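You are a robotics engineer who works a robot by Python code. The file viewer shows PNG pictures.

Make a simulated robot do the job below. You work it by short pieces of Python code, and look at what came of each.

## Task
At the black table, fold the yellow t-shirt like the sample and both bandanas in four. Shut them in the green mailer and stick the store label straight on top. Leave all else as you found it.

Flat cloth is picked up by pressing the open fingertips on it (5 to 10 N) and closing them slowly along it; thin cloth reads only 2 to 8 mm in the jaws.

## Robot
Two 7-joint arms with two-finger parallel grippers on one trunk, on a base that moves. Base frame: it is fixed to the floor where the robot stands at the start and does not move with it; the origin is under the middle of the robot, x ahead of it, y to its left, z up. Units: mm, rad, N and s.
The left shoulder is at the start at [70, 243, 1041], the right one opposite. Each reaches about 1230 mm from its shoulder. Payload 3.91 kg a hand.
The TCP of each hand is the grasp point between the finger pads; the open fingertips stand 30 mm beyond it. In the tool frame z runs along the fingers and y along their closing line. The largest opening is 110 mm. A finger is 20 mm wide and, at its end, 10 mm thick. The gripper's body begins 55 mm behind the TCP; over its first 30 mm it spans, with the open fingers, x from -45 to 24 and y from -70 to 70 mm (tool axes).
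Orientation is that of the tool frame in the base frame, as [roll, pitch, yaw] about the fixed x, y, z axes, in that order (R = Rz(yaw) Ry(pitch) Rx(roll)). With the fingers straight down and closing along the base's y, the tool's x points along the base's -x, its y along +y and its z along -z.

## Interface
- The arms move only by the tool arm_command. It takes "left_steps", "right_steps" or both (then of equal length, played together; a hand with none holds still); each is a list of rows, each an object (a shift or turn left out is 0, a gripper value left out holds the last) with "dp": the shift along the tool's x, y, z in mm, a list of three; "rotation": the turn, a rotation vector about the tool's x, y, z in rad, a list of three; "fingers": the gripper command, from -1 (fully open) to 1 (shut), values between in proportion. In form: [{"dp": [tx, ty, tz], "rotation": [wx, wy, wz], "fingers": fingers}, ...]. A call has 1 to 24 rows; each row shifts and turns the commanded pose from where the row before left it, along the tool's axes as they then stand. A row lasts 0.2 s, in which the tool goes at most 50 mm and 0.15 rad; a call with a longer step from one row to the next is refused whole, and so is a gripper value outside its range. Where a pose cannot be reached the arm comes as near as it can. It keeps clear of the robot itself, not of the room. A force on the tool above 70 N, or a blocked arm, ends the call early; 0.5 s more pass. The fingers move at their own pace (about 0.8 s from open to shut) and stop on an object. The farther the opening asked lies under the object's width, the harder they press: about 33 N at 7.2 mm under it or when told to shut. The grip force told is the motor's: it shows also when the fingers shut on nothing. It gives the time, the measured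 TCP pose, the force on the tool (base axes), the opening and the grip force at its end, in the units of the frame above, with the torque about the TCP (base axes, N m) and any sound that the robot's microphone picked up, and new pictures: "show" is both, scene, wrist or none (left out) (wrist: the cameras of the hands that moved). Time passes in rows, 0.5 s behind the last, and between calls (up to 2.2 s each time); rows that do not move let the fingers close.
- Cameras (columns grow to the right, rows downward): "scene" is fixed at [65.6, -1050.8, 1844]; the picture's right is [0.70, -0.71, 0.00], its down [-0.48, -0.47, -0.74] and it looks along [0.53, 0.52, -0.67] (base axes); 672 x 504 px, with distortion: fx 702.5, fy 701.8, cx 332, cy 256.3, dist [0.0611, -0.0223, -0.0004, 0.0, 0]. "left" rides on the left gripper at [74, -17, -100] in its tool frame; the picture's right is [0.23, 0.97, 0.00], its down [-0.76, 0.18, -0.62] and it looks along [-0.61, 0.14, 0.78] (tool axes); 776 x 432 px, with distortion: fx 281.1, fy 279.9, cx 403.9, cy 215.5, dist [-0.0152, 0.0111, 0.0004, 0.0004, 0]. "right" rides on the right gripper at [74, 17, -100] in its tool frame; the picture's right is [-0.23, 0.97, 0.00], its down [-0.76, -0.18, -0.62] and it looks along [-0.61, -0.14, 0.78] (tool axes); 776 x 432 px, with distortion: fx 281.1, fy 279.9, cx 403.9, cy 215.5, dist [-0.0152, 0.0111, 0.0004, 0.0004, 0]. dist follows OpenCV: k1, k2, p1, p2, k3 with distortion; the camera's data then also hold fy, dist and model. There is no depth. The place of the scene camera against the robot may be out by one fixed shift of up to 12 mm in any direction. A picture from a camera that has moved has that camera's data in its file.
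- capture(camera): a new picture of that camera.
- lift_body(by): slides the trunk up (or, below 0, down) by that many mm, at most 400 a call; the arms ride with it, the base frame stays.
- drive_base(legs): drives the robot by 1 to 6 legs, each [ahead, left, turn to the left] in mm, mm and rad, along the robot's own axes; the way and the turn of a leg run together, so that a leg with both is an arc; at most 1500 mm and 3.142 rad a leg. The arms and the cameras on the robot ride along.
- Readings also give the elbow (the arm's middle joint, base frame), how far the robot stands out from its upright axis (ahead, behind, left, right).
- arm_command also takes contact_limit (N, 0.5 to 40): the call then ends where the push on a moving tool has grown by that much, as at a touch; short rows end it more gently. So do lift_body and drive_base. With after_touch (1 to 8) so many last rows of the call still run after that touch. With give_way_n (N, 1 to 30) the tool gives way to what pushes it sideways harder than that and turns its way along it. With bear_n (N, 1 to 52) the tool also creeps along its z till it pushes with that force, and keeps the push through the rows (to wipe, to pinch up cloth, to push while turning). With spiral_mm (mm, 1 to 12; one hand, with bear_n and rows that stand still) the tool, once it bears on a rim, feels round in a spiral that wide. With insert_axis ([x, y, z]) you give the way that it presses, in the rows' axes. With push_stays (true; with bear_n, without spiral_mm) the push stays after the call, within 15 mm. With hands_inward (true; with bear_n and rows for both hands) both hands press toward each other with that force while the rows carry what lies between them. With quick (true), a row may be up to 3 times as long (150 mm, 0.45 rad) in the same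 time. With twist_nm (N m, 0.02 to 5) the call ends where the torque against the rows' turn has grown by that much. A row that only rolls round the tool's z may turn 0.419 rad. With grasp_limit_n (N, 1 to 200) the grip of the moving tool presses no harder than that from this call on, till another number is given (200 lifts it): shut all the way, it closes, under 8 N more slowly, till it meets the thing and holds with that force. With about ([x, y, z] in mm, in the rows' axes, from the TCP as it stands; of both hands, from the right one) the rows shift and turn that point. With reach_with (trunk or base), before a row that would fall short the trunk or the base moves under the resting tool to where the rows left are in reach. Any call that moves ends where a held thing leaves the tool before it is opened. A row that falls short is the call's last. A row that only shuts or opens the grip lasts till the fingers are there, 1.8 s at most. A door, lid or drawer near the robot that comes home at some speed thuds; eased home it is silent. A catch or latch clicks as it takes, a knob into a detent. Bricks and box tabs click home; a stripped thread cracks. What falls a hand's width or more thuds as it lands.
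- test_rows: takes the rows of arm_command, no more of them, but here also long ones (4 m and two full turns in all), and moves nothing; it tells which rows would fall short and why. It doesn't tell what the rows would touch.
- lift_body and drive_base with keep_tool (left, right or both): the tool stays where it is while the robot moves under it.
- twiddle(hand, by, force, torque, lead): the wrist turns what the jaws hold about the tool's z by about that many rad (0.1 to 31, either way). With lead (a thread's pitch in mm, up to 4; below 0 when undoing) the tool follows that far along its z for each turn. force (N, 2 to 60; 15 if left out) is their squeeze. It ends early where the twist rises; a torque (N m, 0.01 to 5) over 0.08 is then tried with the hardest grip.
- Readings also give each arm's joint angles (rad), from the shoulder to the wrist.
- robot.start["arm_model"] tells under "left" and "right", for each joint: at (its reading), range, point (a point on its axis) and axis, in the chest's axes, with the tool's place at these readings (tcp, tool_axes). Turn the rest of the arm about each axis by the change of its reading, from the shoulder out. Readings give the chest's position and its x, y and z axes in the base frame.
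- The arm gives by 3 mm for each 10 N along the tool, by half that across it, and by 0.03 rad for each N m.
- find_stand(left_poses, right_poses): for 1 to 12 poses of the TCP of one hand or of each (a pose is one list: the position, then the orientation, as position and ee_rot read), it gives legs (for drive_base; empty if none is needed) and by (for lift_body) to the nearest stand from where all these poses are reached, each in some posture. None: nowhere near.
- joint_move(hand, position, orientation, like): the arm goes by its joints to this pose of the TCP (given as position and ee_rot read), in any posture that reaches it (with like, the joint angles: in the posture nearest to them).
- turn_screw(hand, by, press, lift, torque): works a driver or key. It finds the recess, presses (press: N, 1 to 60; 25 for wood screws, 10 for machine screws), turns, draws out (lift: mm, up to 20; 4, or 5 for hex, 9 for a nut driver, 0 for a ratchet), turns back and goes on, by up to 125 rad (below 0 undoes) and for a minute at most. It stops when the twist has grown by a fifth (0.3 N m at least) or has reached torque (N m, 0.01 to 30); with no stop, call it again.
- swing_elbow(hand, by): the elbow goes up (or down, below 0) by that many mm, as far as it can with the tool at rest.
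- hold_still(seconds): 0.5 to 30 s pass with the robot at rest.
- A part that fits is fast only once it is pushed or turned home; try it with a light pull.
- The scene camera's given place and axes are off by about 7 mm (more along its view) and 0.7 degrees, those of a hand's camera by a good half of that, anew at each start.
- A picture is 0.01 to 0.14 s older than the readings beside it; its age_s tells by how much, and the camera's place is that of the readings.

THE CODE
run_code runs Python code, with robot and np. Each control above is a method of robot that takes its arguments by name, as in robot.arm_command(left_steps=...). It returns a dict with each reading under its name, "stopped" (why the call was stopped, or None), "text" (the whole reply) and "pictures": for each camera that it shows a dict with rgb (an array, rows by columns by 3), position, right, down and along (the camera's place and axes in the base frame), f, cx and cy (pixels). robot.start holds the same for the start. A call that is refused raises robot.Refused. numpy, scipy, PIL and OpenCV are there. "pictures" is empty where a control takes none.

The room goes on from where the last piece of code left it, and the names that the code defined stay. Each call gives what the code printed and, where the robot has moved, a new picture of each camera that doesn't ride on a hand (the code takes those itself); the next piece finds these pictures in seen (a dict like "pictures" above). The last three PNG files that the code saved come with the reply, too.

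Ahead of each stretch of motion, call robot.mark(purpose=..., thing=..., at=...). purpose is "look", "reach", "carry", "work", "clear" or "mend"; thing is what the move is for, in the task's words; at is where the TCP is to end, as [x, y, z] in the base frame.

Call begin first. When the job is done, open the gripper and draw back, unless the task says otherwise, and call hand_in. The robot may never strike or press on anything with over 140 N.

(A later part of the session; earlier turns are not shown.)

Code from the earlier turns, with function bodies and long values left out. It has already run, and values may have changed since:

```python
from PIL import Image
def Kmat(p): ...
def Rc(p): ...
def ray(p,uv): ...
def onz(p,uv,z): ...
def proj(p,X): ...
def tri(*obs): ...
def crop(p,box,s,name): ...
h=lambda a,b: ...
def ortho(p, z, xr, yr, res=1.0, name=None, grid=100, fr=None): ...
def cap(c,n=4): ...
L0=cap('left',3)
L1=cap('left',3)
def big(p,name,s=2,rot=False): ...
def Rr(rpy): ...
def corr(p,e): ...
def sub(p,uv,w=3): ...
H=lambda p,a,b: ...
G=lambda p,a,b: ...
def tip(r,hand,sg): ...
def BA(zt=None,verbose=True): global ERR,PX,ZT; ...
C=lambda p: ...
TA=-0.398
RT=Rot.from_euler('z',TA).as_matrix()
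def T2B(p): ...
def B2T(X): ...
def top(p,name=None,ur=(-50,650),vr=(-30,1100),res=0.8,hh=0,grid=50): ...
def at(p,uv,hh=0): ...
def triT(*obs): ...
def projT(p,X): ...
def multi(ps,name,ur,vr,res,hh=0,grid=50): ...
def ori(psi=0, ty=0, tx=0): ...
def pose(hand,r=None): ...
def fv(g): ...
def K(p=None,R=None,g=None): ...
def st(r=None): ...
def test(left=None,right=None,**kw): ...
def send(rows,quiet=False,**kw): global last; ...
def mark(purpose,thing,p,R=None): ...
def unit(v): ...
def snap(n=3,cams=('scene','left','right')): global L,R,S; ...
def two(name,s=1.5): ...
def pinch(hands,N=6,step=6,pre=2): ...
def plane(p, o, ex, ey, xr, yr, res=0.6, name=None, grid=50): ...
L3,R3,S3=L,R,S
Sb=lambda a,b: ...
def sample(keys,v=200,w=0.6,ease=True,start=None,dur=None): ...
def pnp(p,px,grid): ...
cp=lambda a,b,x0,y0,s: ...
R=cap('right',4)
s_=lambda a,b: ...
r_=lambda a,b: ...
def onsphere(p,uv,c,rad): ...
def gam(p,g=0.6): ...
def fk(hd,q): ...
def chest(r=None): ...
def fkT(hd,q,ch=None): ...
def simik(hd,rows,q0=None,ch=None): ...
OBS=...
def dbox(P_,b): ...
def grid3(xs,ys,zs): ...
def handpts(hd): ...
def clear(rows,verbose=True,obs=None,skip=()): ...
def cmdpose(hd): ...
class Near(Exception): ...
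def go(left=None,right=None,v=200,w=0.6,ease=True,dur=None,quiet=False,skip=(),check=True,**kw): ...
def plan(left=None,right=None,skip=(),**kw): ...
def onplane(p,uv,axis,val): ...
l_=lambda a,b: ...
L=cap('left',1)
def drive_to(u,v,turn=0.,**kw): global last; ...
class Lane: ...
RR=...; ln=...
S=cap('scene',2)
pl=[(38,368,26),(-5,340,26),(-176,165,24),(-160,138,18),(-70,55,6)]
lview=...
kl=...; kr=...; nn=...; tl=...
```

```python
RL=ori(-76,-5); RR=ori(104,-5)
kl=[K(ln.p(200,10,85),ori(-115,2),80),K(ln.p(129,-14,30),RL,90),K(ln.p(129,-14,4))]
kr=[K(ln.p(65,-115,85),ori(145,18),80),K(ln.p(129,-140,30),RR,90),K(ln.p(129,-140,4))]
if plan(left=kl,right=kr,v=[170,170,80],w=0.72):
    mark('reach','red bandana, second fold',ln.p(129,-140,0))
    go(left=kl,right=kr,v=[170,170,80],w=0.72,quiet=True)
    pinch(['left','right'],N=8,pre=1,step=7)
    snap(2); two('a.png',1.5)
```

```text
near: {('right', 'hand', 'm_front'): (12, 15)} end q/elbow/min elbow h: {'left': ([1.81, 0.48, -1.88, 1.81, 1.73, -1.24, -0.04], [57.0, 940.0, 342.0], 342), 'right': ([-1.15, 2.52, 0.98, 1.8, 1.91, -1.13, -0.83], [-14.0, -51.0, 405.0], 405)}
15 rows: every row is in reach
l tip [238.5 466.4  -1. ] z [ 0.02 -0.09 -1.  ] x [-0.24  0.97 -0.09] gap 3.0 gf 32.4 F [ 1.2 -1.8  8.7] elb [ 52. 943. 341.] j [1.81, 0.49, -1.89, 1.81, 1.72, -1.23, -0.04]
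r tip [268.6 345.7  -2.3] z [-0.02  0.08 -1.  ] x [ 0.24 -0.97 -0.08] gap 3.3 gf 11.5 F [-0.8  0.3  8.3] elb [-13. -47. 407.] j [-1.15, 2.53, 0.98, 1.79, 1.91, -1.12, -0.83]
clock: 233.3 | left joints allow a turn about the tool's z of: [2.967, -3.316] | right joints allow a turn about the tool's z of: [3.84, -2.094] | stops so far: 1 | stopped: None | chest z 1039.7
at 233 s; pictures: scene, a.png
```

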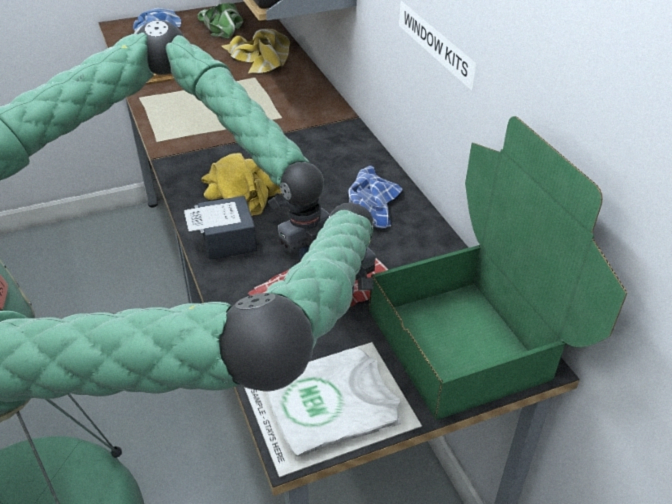

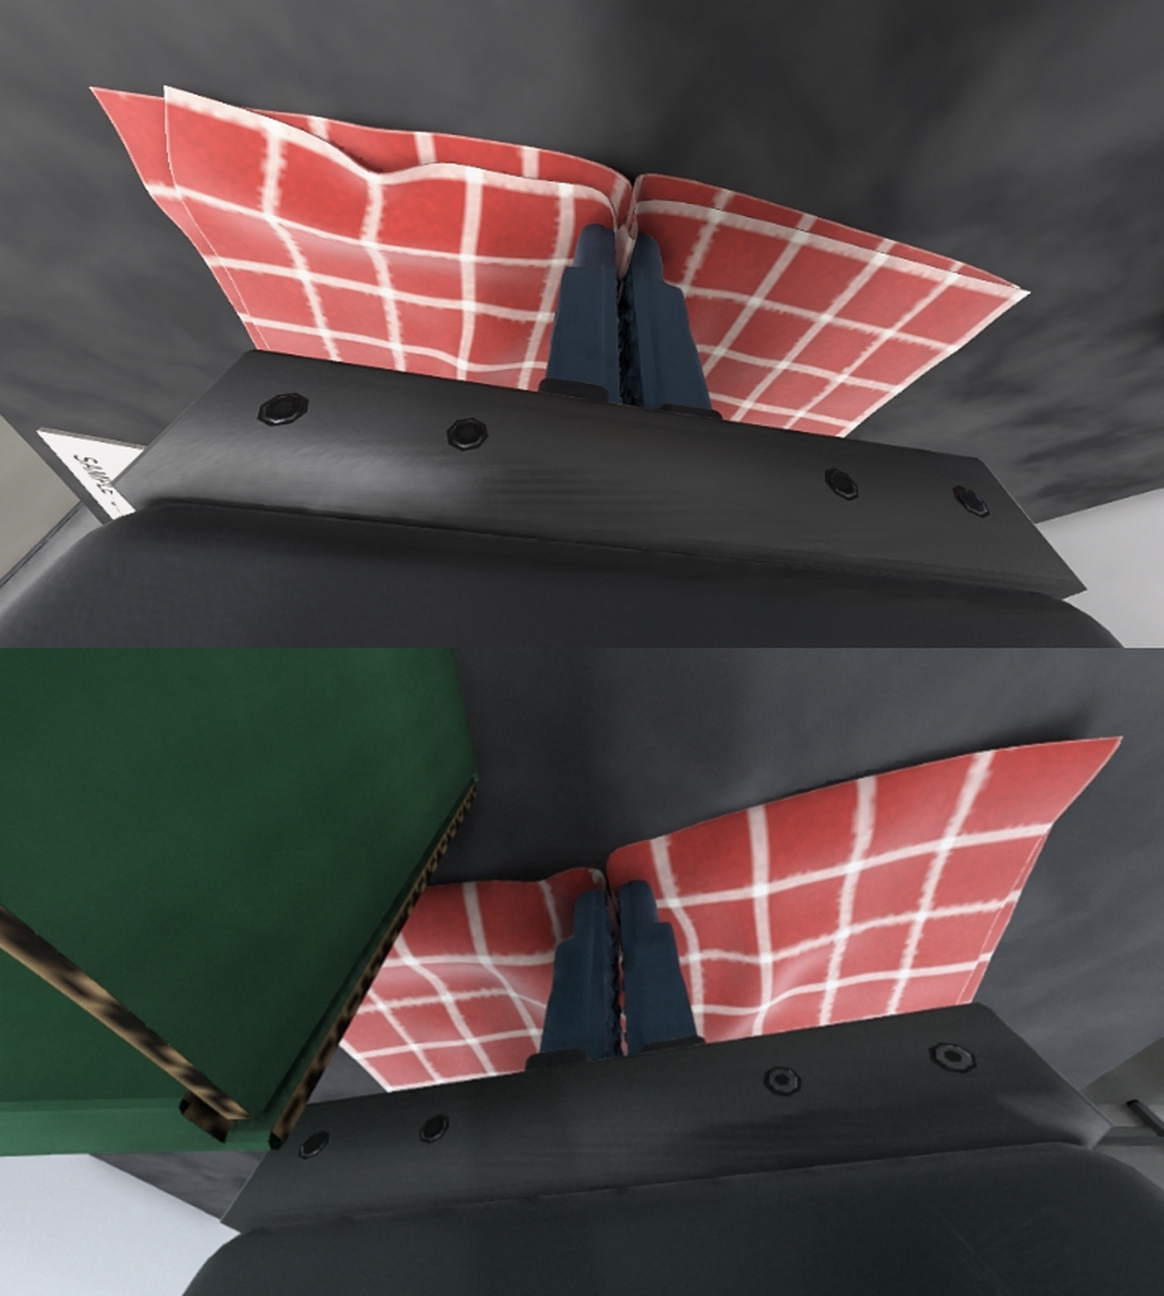

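```python
RLb=ori(-90,-5); RRb=ori(90,-5); vL,vR=221,96
kl=[K(ln.p(129,-14,30)),K(ln.p(129,-20,170)),K([270,360,275],ori(-85,-5)),K([332,vL,268],RLb)]
kr=[K(ln.p(129,-139,30)),K(ln.p(129,-145,170)),K([281,235,275],ori(95,-5)),K([332,vR,268],RRb)]
lay=[(332,152),(372,126),(468,30)]
plan(left=kl+[K([u_,vL,hh]) for u_,hh in lay],right=kr+[K([u_,vR,hh]) for u_,hh in lay],v=140)
```

```text
near: {('left', 'hand', 'lid'): (11, 29), ('left', 'hand', 'flaps'): (11, 29), ('right', 'hand', 'm_front'): (15, 1), ('right', 'hand', 'lid'): (11, 29), ('right', 'hand', 'flaps'): (11, 29)} end q/elbow/min elbow h: {'left': ([1.67, -0.2, -1.8, 0.61, 1.89, -1.44, -0.77], [87.0, 578.0, 280.0], 280), 'right': ([-1.15, 2.55, 0.77, 1.16, 2.23, -1.21, -1.29], [-6.0, -39.0, 403.0], 394)}
29 rows: right hand would fall short: row 15 (row 15: joint 1, 2 at its end (1 is at the shoulder); short by 9.0 mm and 0.0 rad; another posture of the arm reaches the last pose; with reach_with the robot looks for a place from which the rows are in reach)
at 233 s; pictures: scene
```

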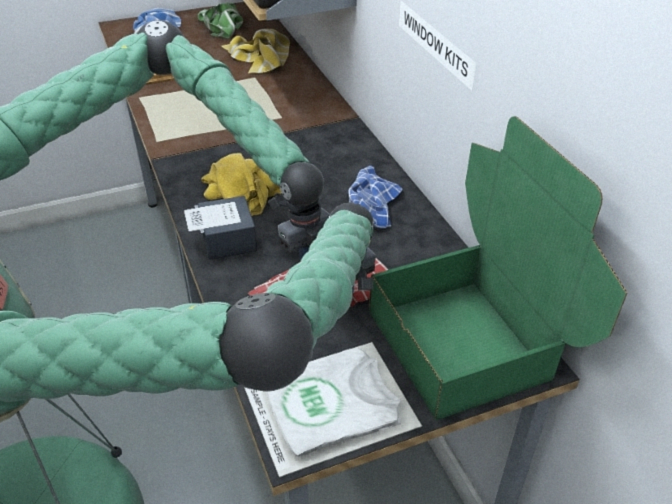

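```python
vL,vR=239,114
kl[-1]=K([332,vL,268],RLb); kr[-1]=K([332,vR,268],RRb); lay=[(332,152),(372,126),(464,32)]
if plan(left=kl+[K([u_,vL,hh]) for u_,hh in lay],right=kr+[K([u_,vR,hh]) for u_,hh in lay],v=140):
    mark('carry','red bandana',[332,vR,200])
    go(left=kl+[K([333,vL,190])],right=kr+[K([333,vR,190])],v=[80,150,160,140,110])
    robot.hold_still(seconds=0.5)
    snap(1); S=cap('scene',2); two('a.png',1.3); crop(S,(340,160,600,430),4,'b.png')
```

```text
near: {('left', 'hand', 'lid'): (15, 29), ('left', 'hand', 'flaps'): (15, 29), ('right', 'hand', 'm_front'): (15, 1), ('right', 'hand', 'lid'): (15, 29), ('right', 'hand', 'flaps'): (15, 29)} end q/elbow/min elbow h: {'left': ([1.68, -0.15, -1.8, 0.7, 1.88, -1.43, -0.74], [94.0, 607.0, 287.0], 287), 'right': ([-1.14, 2.56, 0.78, 1.18, 2.21, -1.21, -1.25], [-5.0, -37.0, 406.0], 397)}
29 rows: right hand would fall short: row 15 (row 15: joint 1, 2 at its end (1 is at the shoulder); short by 9.0 mm and 0.0 rad; another posture of the arm reaches the last pose; with reach_with the robot looks for a place from which the rows are in reach)
at 233 s; pictures: scene
```

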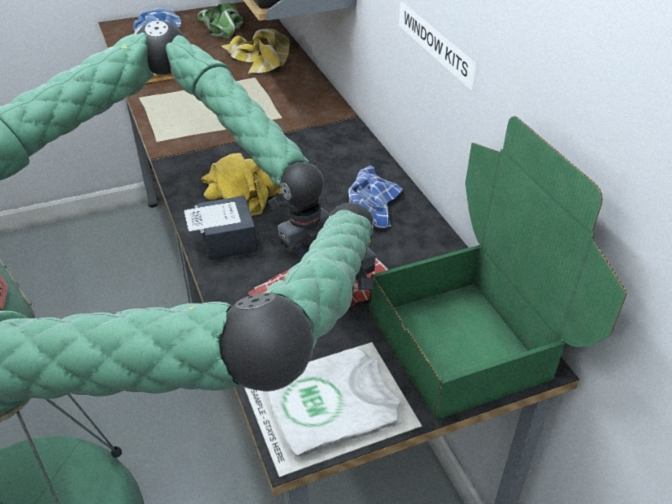

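```python
vL,vR=225,100
kl[-1]=K([333,vL,268],RLb); kr[-1]=K([333,vR,268],RRb)
mark('carry','red bandana',[333,vR,205])
go(left=kl,right=kr,v=[80,150,160,140])
last=robot.lift_body(by=-65); st()
robot.hold_still(seconds=0.5)
snap(1); S=cap('scene',2); two('a.png',1.3); crop(S,(340,160,600,430),4,'b.png')
plan(left=[K([u_,vL,hh]) for u_,hh in lay],right=[K([u_,vR,hh]) for u_,hh in lay],v=100)
```

```text
l tip [333.3 224.3 267.1] z [-0.   -0.09 -1.  ] x [-0.    1.   -0.09] gap 3.0 gf 32.8 F [ 0.1 -0.6 -0.4] elb [ 67. 677. 439.] j [1.96, -0.01, -1.68, 1.08, 2.0, -1.57, -0.46]
r tip [333.8  98.6 267.8] z [-0.01  0.09 -1.  ] x [ 0.   -1.   -0.09] gap 3.1 gf 10.9 F [-0.   1.4  0.6] elb [-128. -134.  473.] j [-0.88, 2.33, 1.0, 1.48, 2.09, -1.54, -1.05]
clock: 238.1 | left joints allow a turn about the tool's z of: [2.443, -3.84] | right joints allow a turn about the tool's z of: [4.189, -1.92] | stops so far: 1 | stopped: None | chest z 1040.8
l tip [332.6 224.6 203. ] z [-0.   -0.09 -1.  ] x [-0.    1.   -0.09] gap 3.0 gf 33.4 F [ 0.4 -1.  -0.7] elb [ 67. 677. 374.] j [1.96, -0.01, -1.68, 1.08, 2.0, -1.57, -0.46]
r tip [333.3  98.2 204.3] z [-0.    0.09 -1.  ] x [ 0.   -1.   -0.09] gap 3.1 gf 11.1 F [0.  1.4 0.2] elb [-128. -134.  408.] j [-0.88, 2.33, 1.01, 1.48, 2.09, -1.55, -1.05]
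clock: 239.8 | stops so far: 1 | stopped: None | chest z 976.1
near: {('left', 'hand', 'lid'): (15, 13), ('left', 'hand', 'flaps'): (15, 13), ('right', 'hand', 'lid'): (14, 13), ('right', 'hand', 'flaps'): (14, 13)} end q/elbow/min elbow h: {'left': ([1.74, -0.19, -1.77, 0.63, 1.91, -1.5, -0.76], [87.0, 584.0, 250.0], 250), 'right': ([-1.15, 2.51, 0.94, 1.16, 2.11, -1.35, -1.23], [-16.0, -59.0, 337.0], 336)}
13 rows: every row is in reach
at 242 s; pictures: scene, a.png, b.png
```

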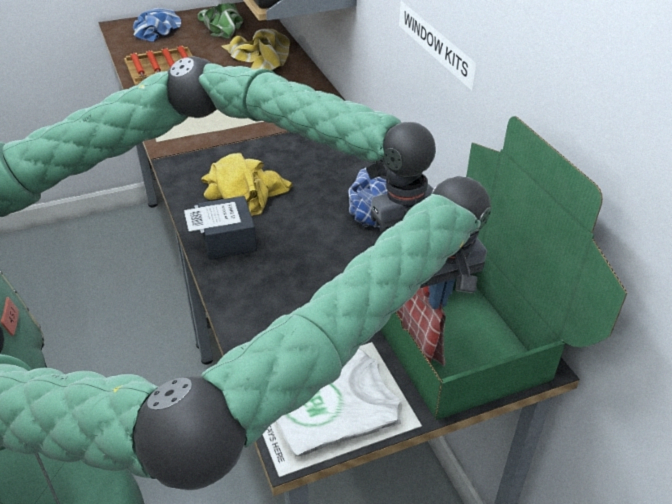

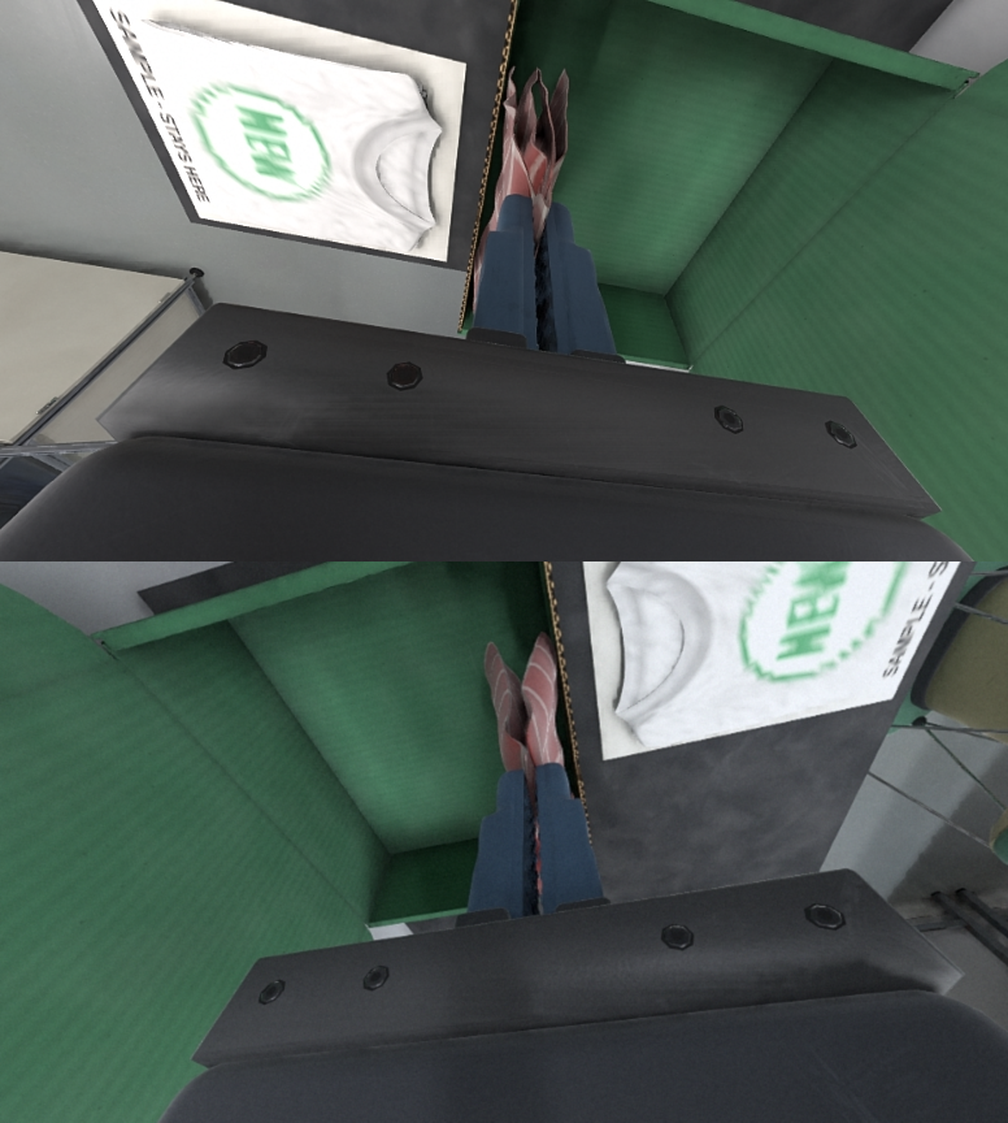

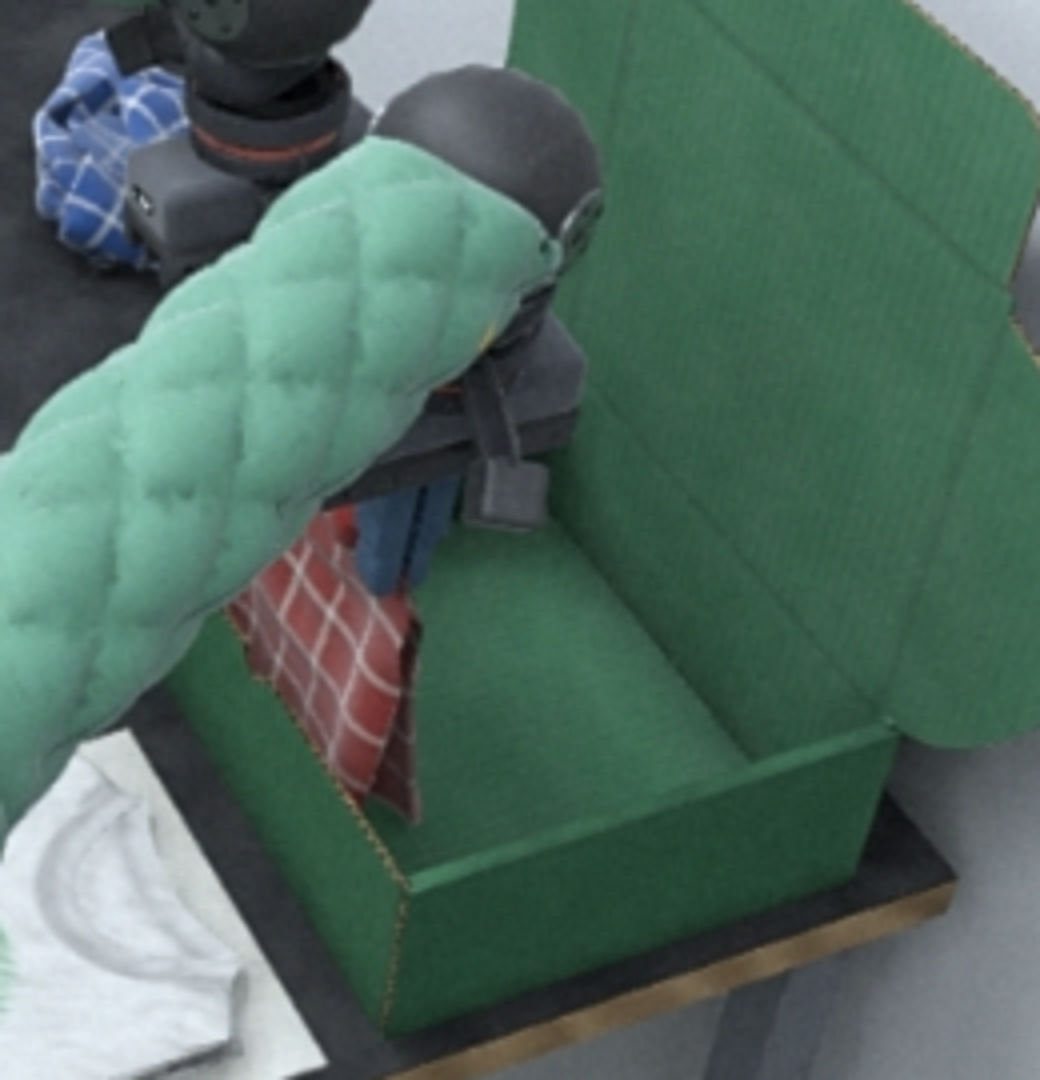

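```python
import inspect
st()
snap(2)
print(OBS)
two('a',1.0) if False else None
```

```text
l tip [332.6 224.6 203. ] z [-0.   -0.09 -1.  ] x [-0.    1.   -0.09] gap 3.0 gf 33.4 F [ 0.4 -1.  -0.7] elb [ 67. 677. 374.] j [1.96, -0.01, -1.68, 1.08, 2.0, -1.57, -0.46]
r tip [333.3  98.2 204.3] z [-0.    0.09 -1.  ] x [ 0.   -1.   -0.09] gap 3.1 gf 11.1 F [0.  1.4 0.2] elb [-128. -134.  408.] j [-0.88, 2.33, 1.01, 1.48, 2.09, -1.55, -1.05]
clock: 239.8 | stops so far: 1 | stopped: None | chest z 976.1
<lambda> (a, b, x0, y0, s)
{'table': ([0, 0, -30], [600, 2100, 0]), 'wall': ([603, -900, -800], [700, 2500, 1500]), 'm_front': ([309, 16, 0], [314, 302, 104]), 'm_left': ([309, 290, 0], [556, 302, 104]), 'm_right': ([309, 16, 0], [556, 28, 104]), 'lid': ([549, 16, 0], [556, 302, 440]), 'flaps': ([549, -72, 105], [556, 390, 340]), 'disp': ([41, 569, 0], [157, 695, 77]), 'label': ([12, 590, 70], [60, 682, 77]), 'shelf': ([325, 1055, 280], [600, 2100, 700]), 'things': ([0, 1400, 0], [600, 2100, 70]), 'sample': ([14, 10, 0], [281, 224, 22])}
at 242 s; pictures: none, as the robot has not moved
```

```python
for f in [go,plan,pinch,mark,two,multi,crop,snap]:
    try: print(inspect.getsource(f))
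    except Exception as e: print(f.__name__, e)
two('a',1.0)
```

```text
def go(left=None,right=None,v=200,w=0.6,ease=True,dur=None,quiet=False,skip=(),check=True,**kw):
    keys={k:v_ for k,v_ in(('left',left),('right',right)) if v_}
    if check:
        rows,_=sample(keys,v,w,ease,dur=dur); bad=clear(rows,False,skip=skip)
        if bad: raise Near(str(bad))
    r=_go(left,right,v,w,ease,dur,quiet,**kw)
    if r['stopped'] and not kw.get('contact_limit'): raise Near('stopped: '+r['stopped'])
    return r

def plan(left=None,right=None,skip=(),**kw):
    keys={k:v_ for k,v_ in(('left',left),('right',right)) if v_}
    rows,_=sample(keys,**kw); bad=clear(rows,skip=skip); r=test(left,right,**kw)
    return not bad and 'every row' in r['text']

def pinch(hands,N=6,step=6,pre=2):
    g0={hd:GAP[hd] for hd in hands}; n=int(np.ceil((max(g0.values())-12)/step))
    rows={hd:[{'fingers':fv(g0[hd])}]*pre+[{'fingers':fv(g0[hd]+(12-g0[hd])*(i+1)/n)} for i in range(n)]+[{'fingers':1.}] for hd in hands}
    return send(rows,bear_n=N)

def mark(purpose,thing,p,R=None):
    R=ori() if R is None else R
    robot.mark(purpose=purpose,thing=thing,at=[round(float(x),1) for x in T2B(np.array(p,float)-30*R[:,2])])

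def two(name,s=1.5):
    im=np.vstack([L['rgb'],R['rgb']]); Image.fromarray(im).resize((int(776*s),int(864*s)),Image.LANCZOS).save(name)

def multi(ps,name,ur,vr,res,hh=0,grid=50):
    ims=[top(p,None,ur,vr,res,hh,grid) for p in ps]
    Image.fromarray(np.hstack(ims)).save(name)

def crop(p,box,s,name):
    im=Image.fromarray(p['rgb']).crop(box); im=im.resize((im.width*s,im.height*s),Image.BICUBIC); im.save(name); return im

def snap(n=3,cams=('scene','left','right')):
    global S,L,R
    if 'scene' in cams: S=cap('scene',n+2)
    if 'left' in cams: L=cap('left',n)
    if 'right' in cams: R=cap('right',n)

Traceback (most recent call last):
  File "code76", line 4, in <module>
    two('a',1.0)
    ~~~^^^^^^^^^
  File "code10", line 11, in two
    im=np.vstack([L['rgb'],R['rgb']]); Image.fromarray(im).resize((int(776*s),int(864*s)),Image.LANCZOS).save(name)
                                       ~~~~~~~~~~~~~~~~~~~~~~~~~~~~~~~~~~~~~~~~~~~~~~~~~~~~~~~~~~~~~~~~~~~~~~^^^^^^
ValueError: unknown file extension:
at 242 s; pictures: none, as the robot has not moved
```

```python
two('a.png',1.2)
Image.fromarray(S['rgb']).resize((1344,1008),Image.LANCZOS).save('b.png')
```

```text
at 242 s; pictures: a.png, b.png
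```

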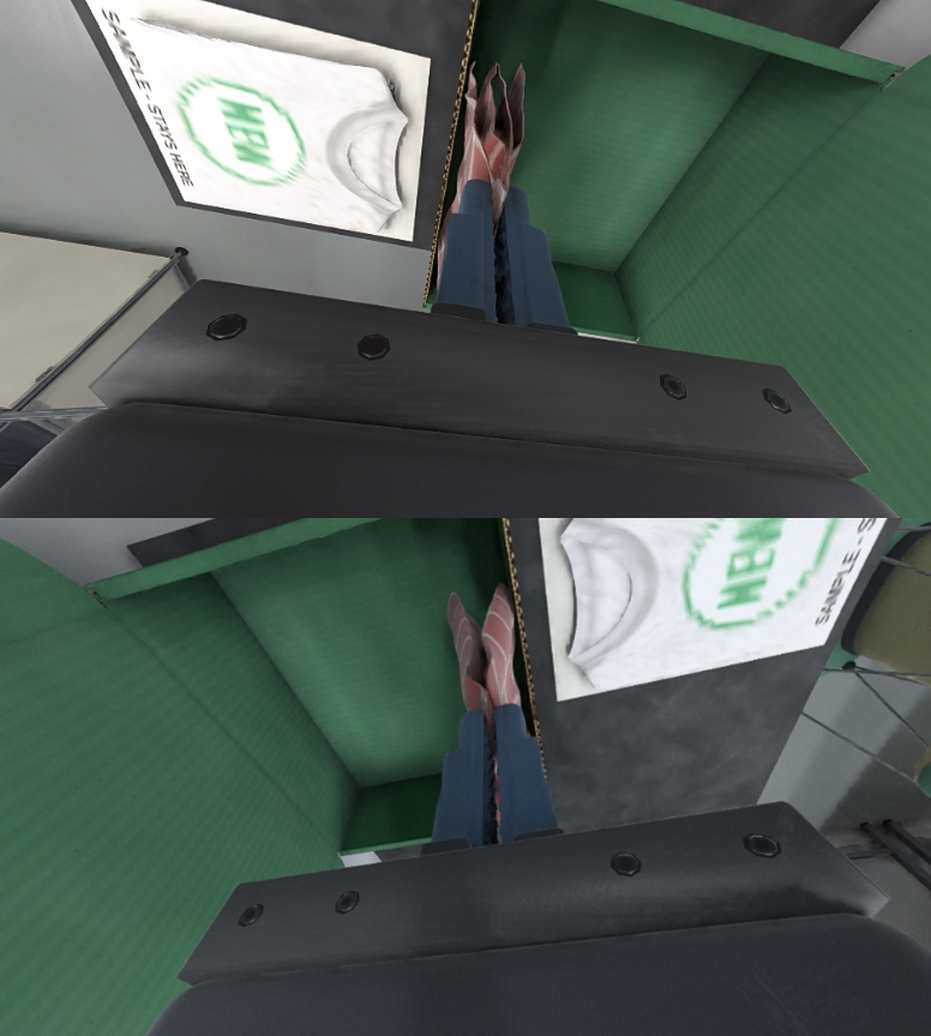

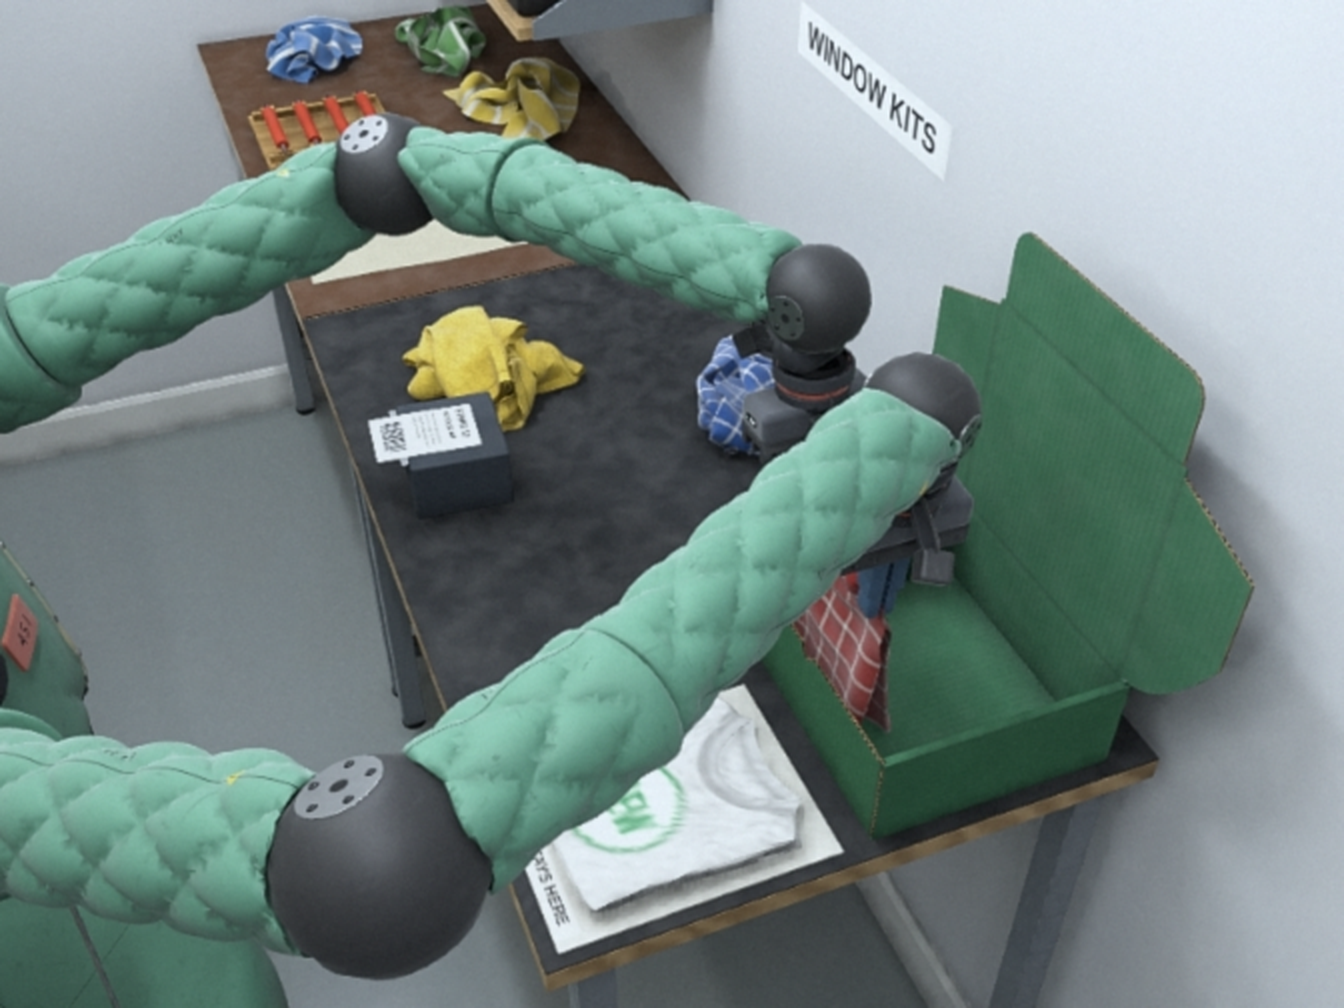

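```python
lay=[(332,150),(374,124),(464,32)]
mark('carry','red bandana into the green mailer',[464,162,32])
go(left=[K([u_,vL,hh]) for u_,hh in lay],right=[K([u_,vR,hh]) for u_,hh in lay],v=100)
snap(2); two('a.png',1.2)
```

```text
l tip [465.1 225.2  31.2] z [-0.   -0.09 -1.  ] x [-0.    1.   -0.09] gap 3.0 gf 33.2 F [ 0.2 -0.5 -0.2] elb [ 84. 587. 250.] j [1.73, -0.18, -1.74, 0.63, 1.88, -1.51, -0.76]
r tip [465.  100.2  30.9] z [-0.    0.08 -1.  ] x [ 0.   -1.   -0.08] gap 3.1 gf 10.9 F [-0.1  0.6  0.4] elb [-21. -57. 345.] j [-1.13, 2.52, 0.91, 1.16, 2.13, -1.34, -1.23]
clock: 245.0 | left joints allow a turn about the tool's z of: [2.094, -3.84] | right joints allow a turn about the tool's z of: [4.189, -1.745] | stops so far: 1 | stopped: None | chest z 975.9
at 245 s; pictures: scene, a.png
```

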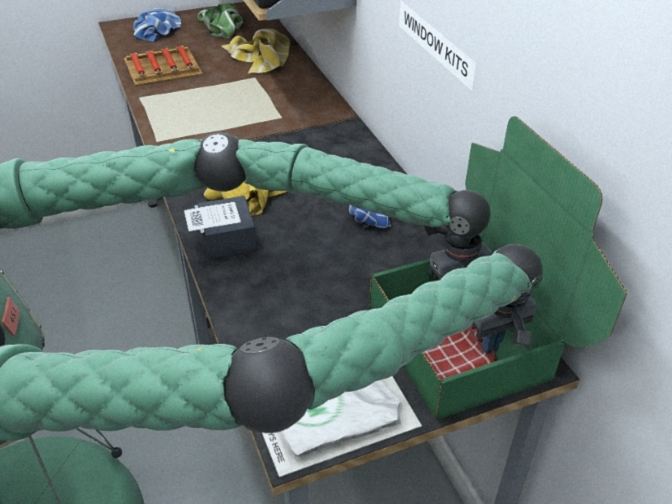

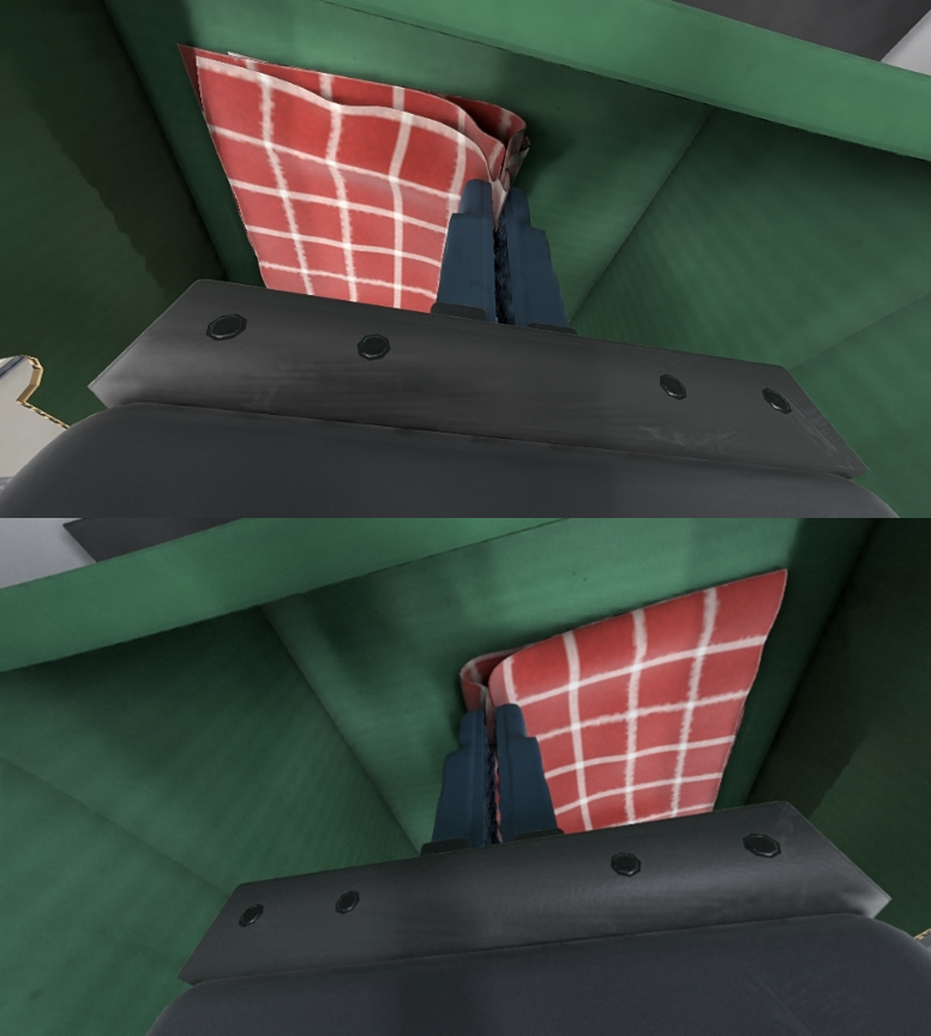

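```python
for nm,p,uv in [('L top',L,(197/1.2,56/1.2)),('L low',L,(178/1.2,44/1.2)),('L low2',L,(229/1.2,53/1.2)),('R',R,(786/1.2,(571-518)/1.2))]:
    print(nm,at(p,uv,5).round())
multi([L,R],'a.png',(300,560),(10,310),0.5,hh=5)
```

```text
L top [338. 249.   5.]
L low [332. 252.   5.]
L low2 [351. 253.   5.]
R [340.  73.   5.]
at 245 s; pictures: a.png
```

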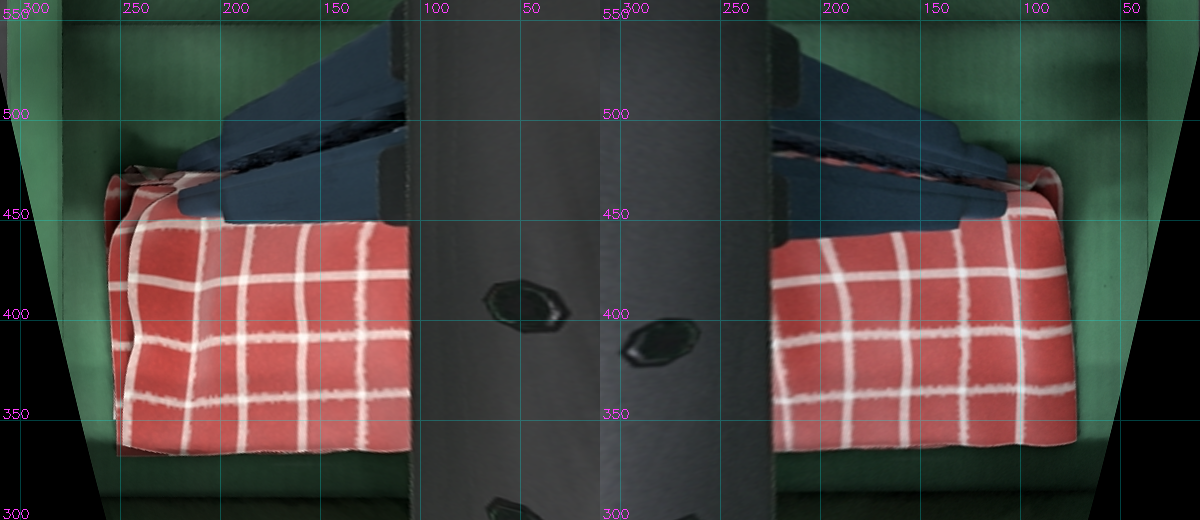

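```python
KL=[K([472,vL,31],ori(-90,-5,-4),28),K([488,vL,62],ori(-90,-5,-13),28),K([470,vL+10,150],ori(-90,-5,-8),28)]
KR=[K([472,vR,31],ori(90,-5,4),28),K([488,vR,62],ori(90,-5,13),28),K([470,vR+10,150],ori(90,-5,8),28)]
print(ori(-90,-5,-13)[:,2],ori(90,-5,13)[:,2])
ok=plan(left=KL,right=KR,v=100); print(ok)
```

```text
[ 0.22495105 -0.08492195 -0.97066229] [ 0.22495105  0.08492195 -0.97066229]
near: {('left', 'hand', 'lid'): (10, 6), ('left', 'hand', 'flaps'): (10, 6), ('right', 'hand', 'lid'): (10, 6), ('right', 'hand', 'flaps'): (10, 6)} end q/elbow/min elbow h: {'left': ([1.87, -0.14, -1.73, 0.72, 1.85, -1.5, -0.71], [80.0, 610.0, 319.0], 250), 'right': ([-1.0, 2.5, 0.93, 1.2, 2.11, -1.33, -1.19], [-45.0, -63.0, 394.0], 342)}
9 rows: every row is in reach
True
at 245 s; pictures: scene
```

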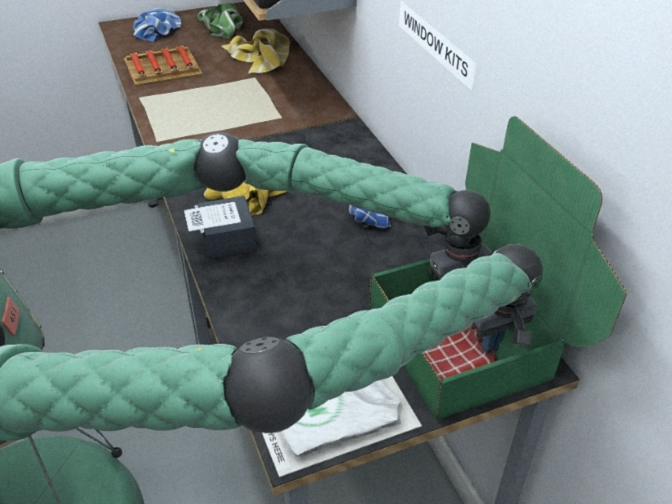

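```python
mark('clear','red bandana',[470,170,150])
go(left=KL,right=KR,v=100,dur=[0.5,0.5,0.7])
snap(2); two('a.png',1.2)
multi([L,R],'b.png',(300,560),(10,310),0.5,hh=8)
```

```text
l tip [468.9 235.1 150.5] z [ 0.14 -0.08 -0.99] x [-0.    1.   -0.08] gap 29.2 gf 0.1 F [-0.2  0.5 -0.4] elb [ 73. 611. 324.] j [1.87, -0.14, -1.74, 0.72, 1.86, -1.49, -0.7]
r tip [469.8 110.  150.8] z [ 0.14  0.09 -0.99] x [-0.   -1.   -0.09] gap 26.2 gf 0.0 F [ 0.1 -0.3  0.2] elb [-50. -61. 396.] j [-1.0, 2.5, 0.94, 1.2, 2.11, -1.33, -1.18]
clock: 248.3 | left joints allow a turn about the tool's z of: [2.269, -3.84] | right joints allow a turn about the tool's z of: [4.189, -1.745] | stops so far: 1 | stopped: None | chest z 975.3
at 248 s; pictures: scene, a.png, b.png
```

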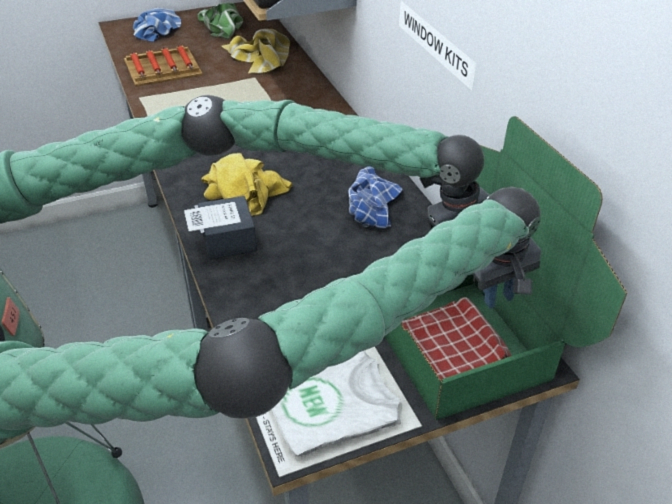

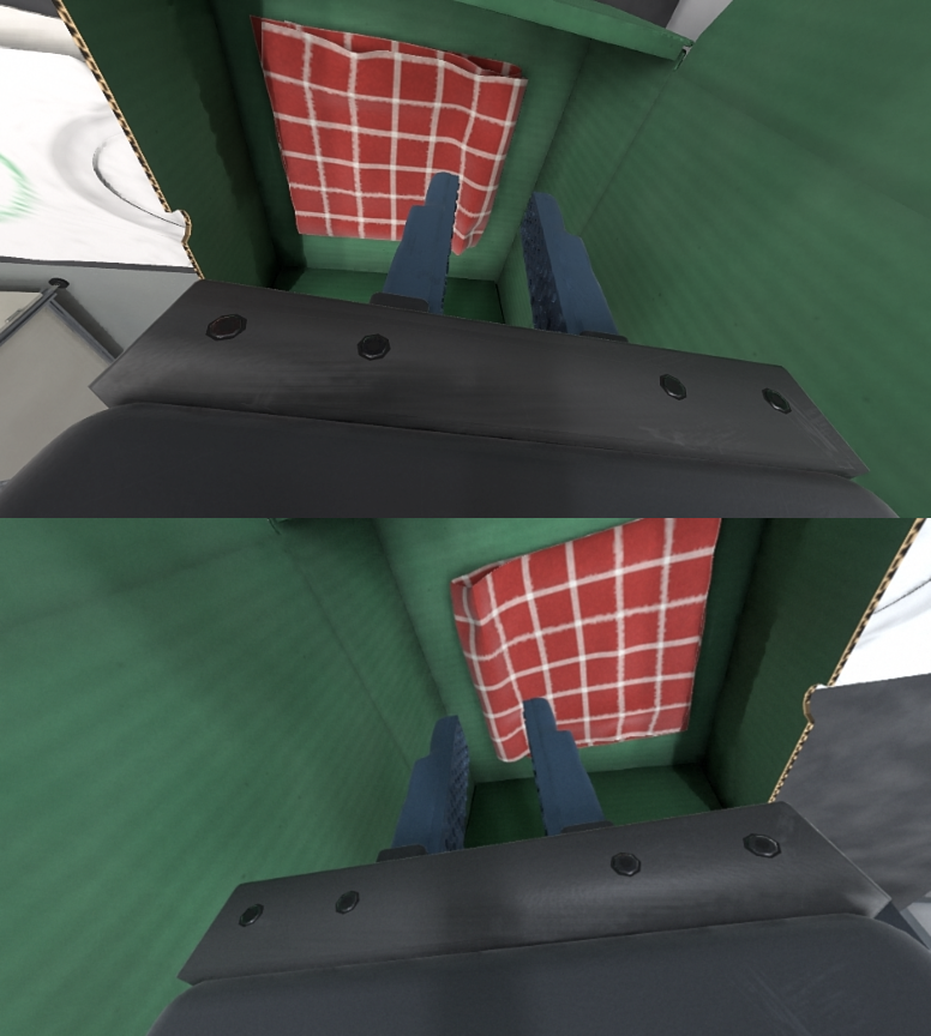

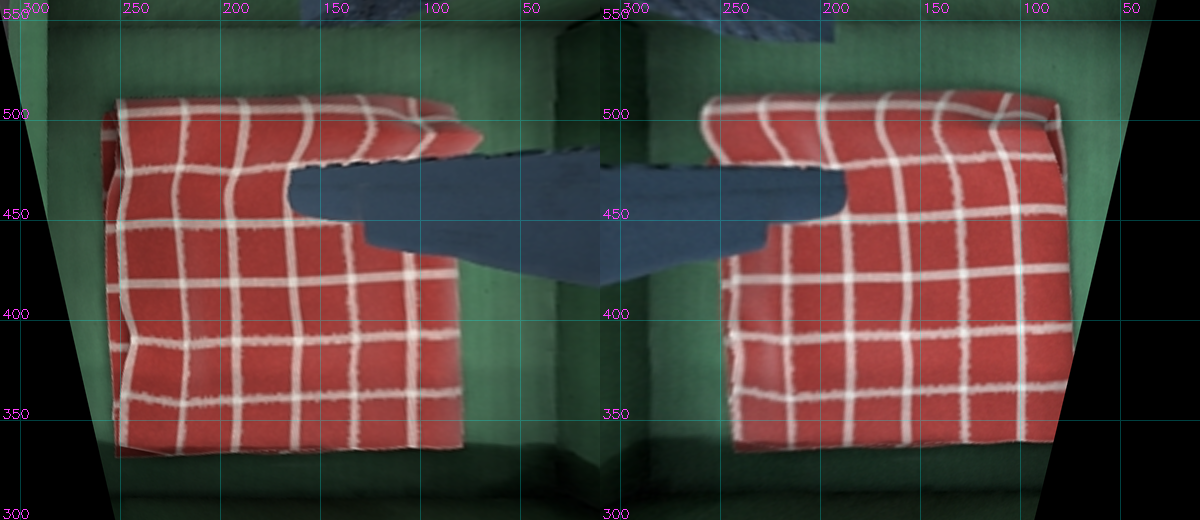

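```python
S=cap('scene',8)
crop(S,(335,155,415,240),11,'a.png')
multi([S,L0,L1,L3],'b.png',(360,600),(500,810),0.75,hh=25)
for n_ in ['L0','L1','L3','R0','R1','R3']:
    p=globals()[n_]; print(n_,B2T(p['position']).round(),(RT.T@np.array(p['along'])).round(2))
```

```text
L0 [-21. 654. 309.] [ 0.51  0.37 -0.78]
L1 [243. 670. 309.] [ 0.61  0.14 -0.78]
L3 [401. 452. 505.] [ 0.35  0.14 -0.92]
R0 [-51.  51. 318.] [ 0.61  0.1  -0.78]
R1 [-25. 131. 318.] [ 0.6  -0.15 -0.78]
R3 [103. 487. 477.] [ 0.71 -0.14 -0.69]
at 248 s; pictures: a.png, b.png
```

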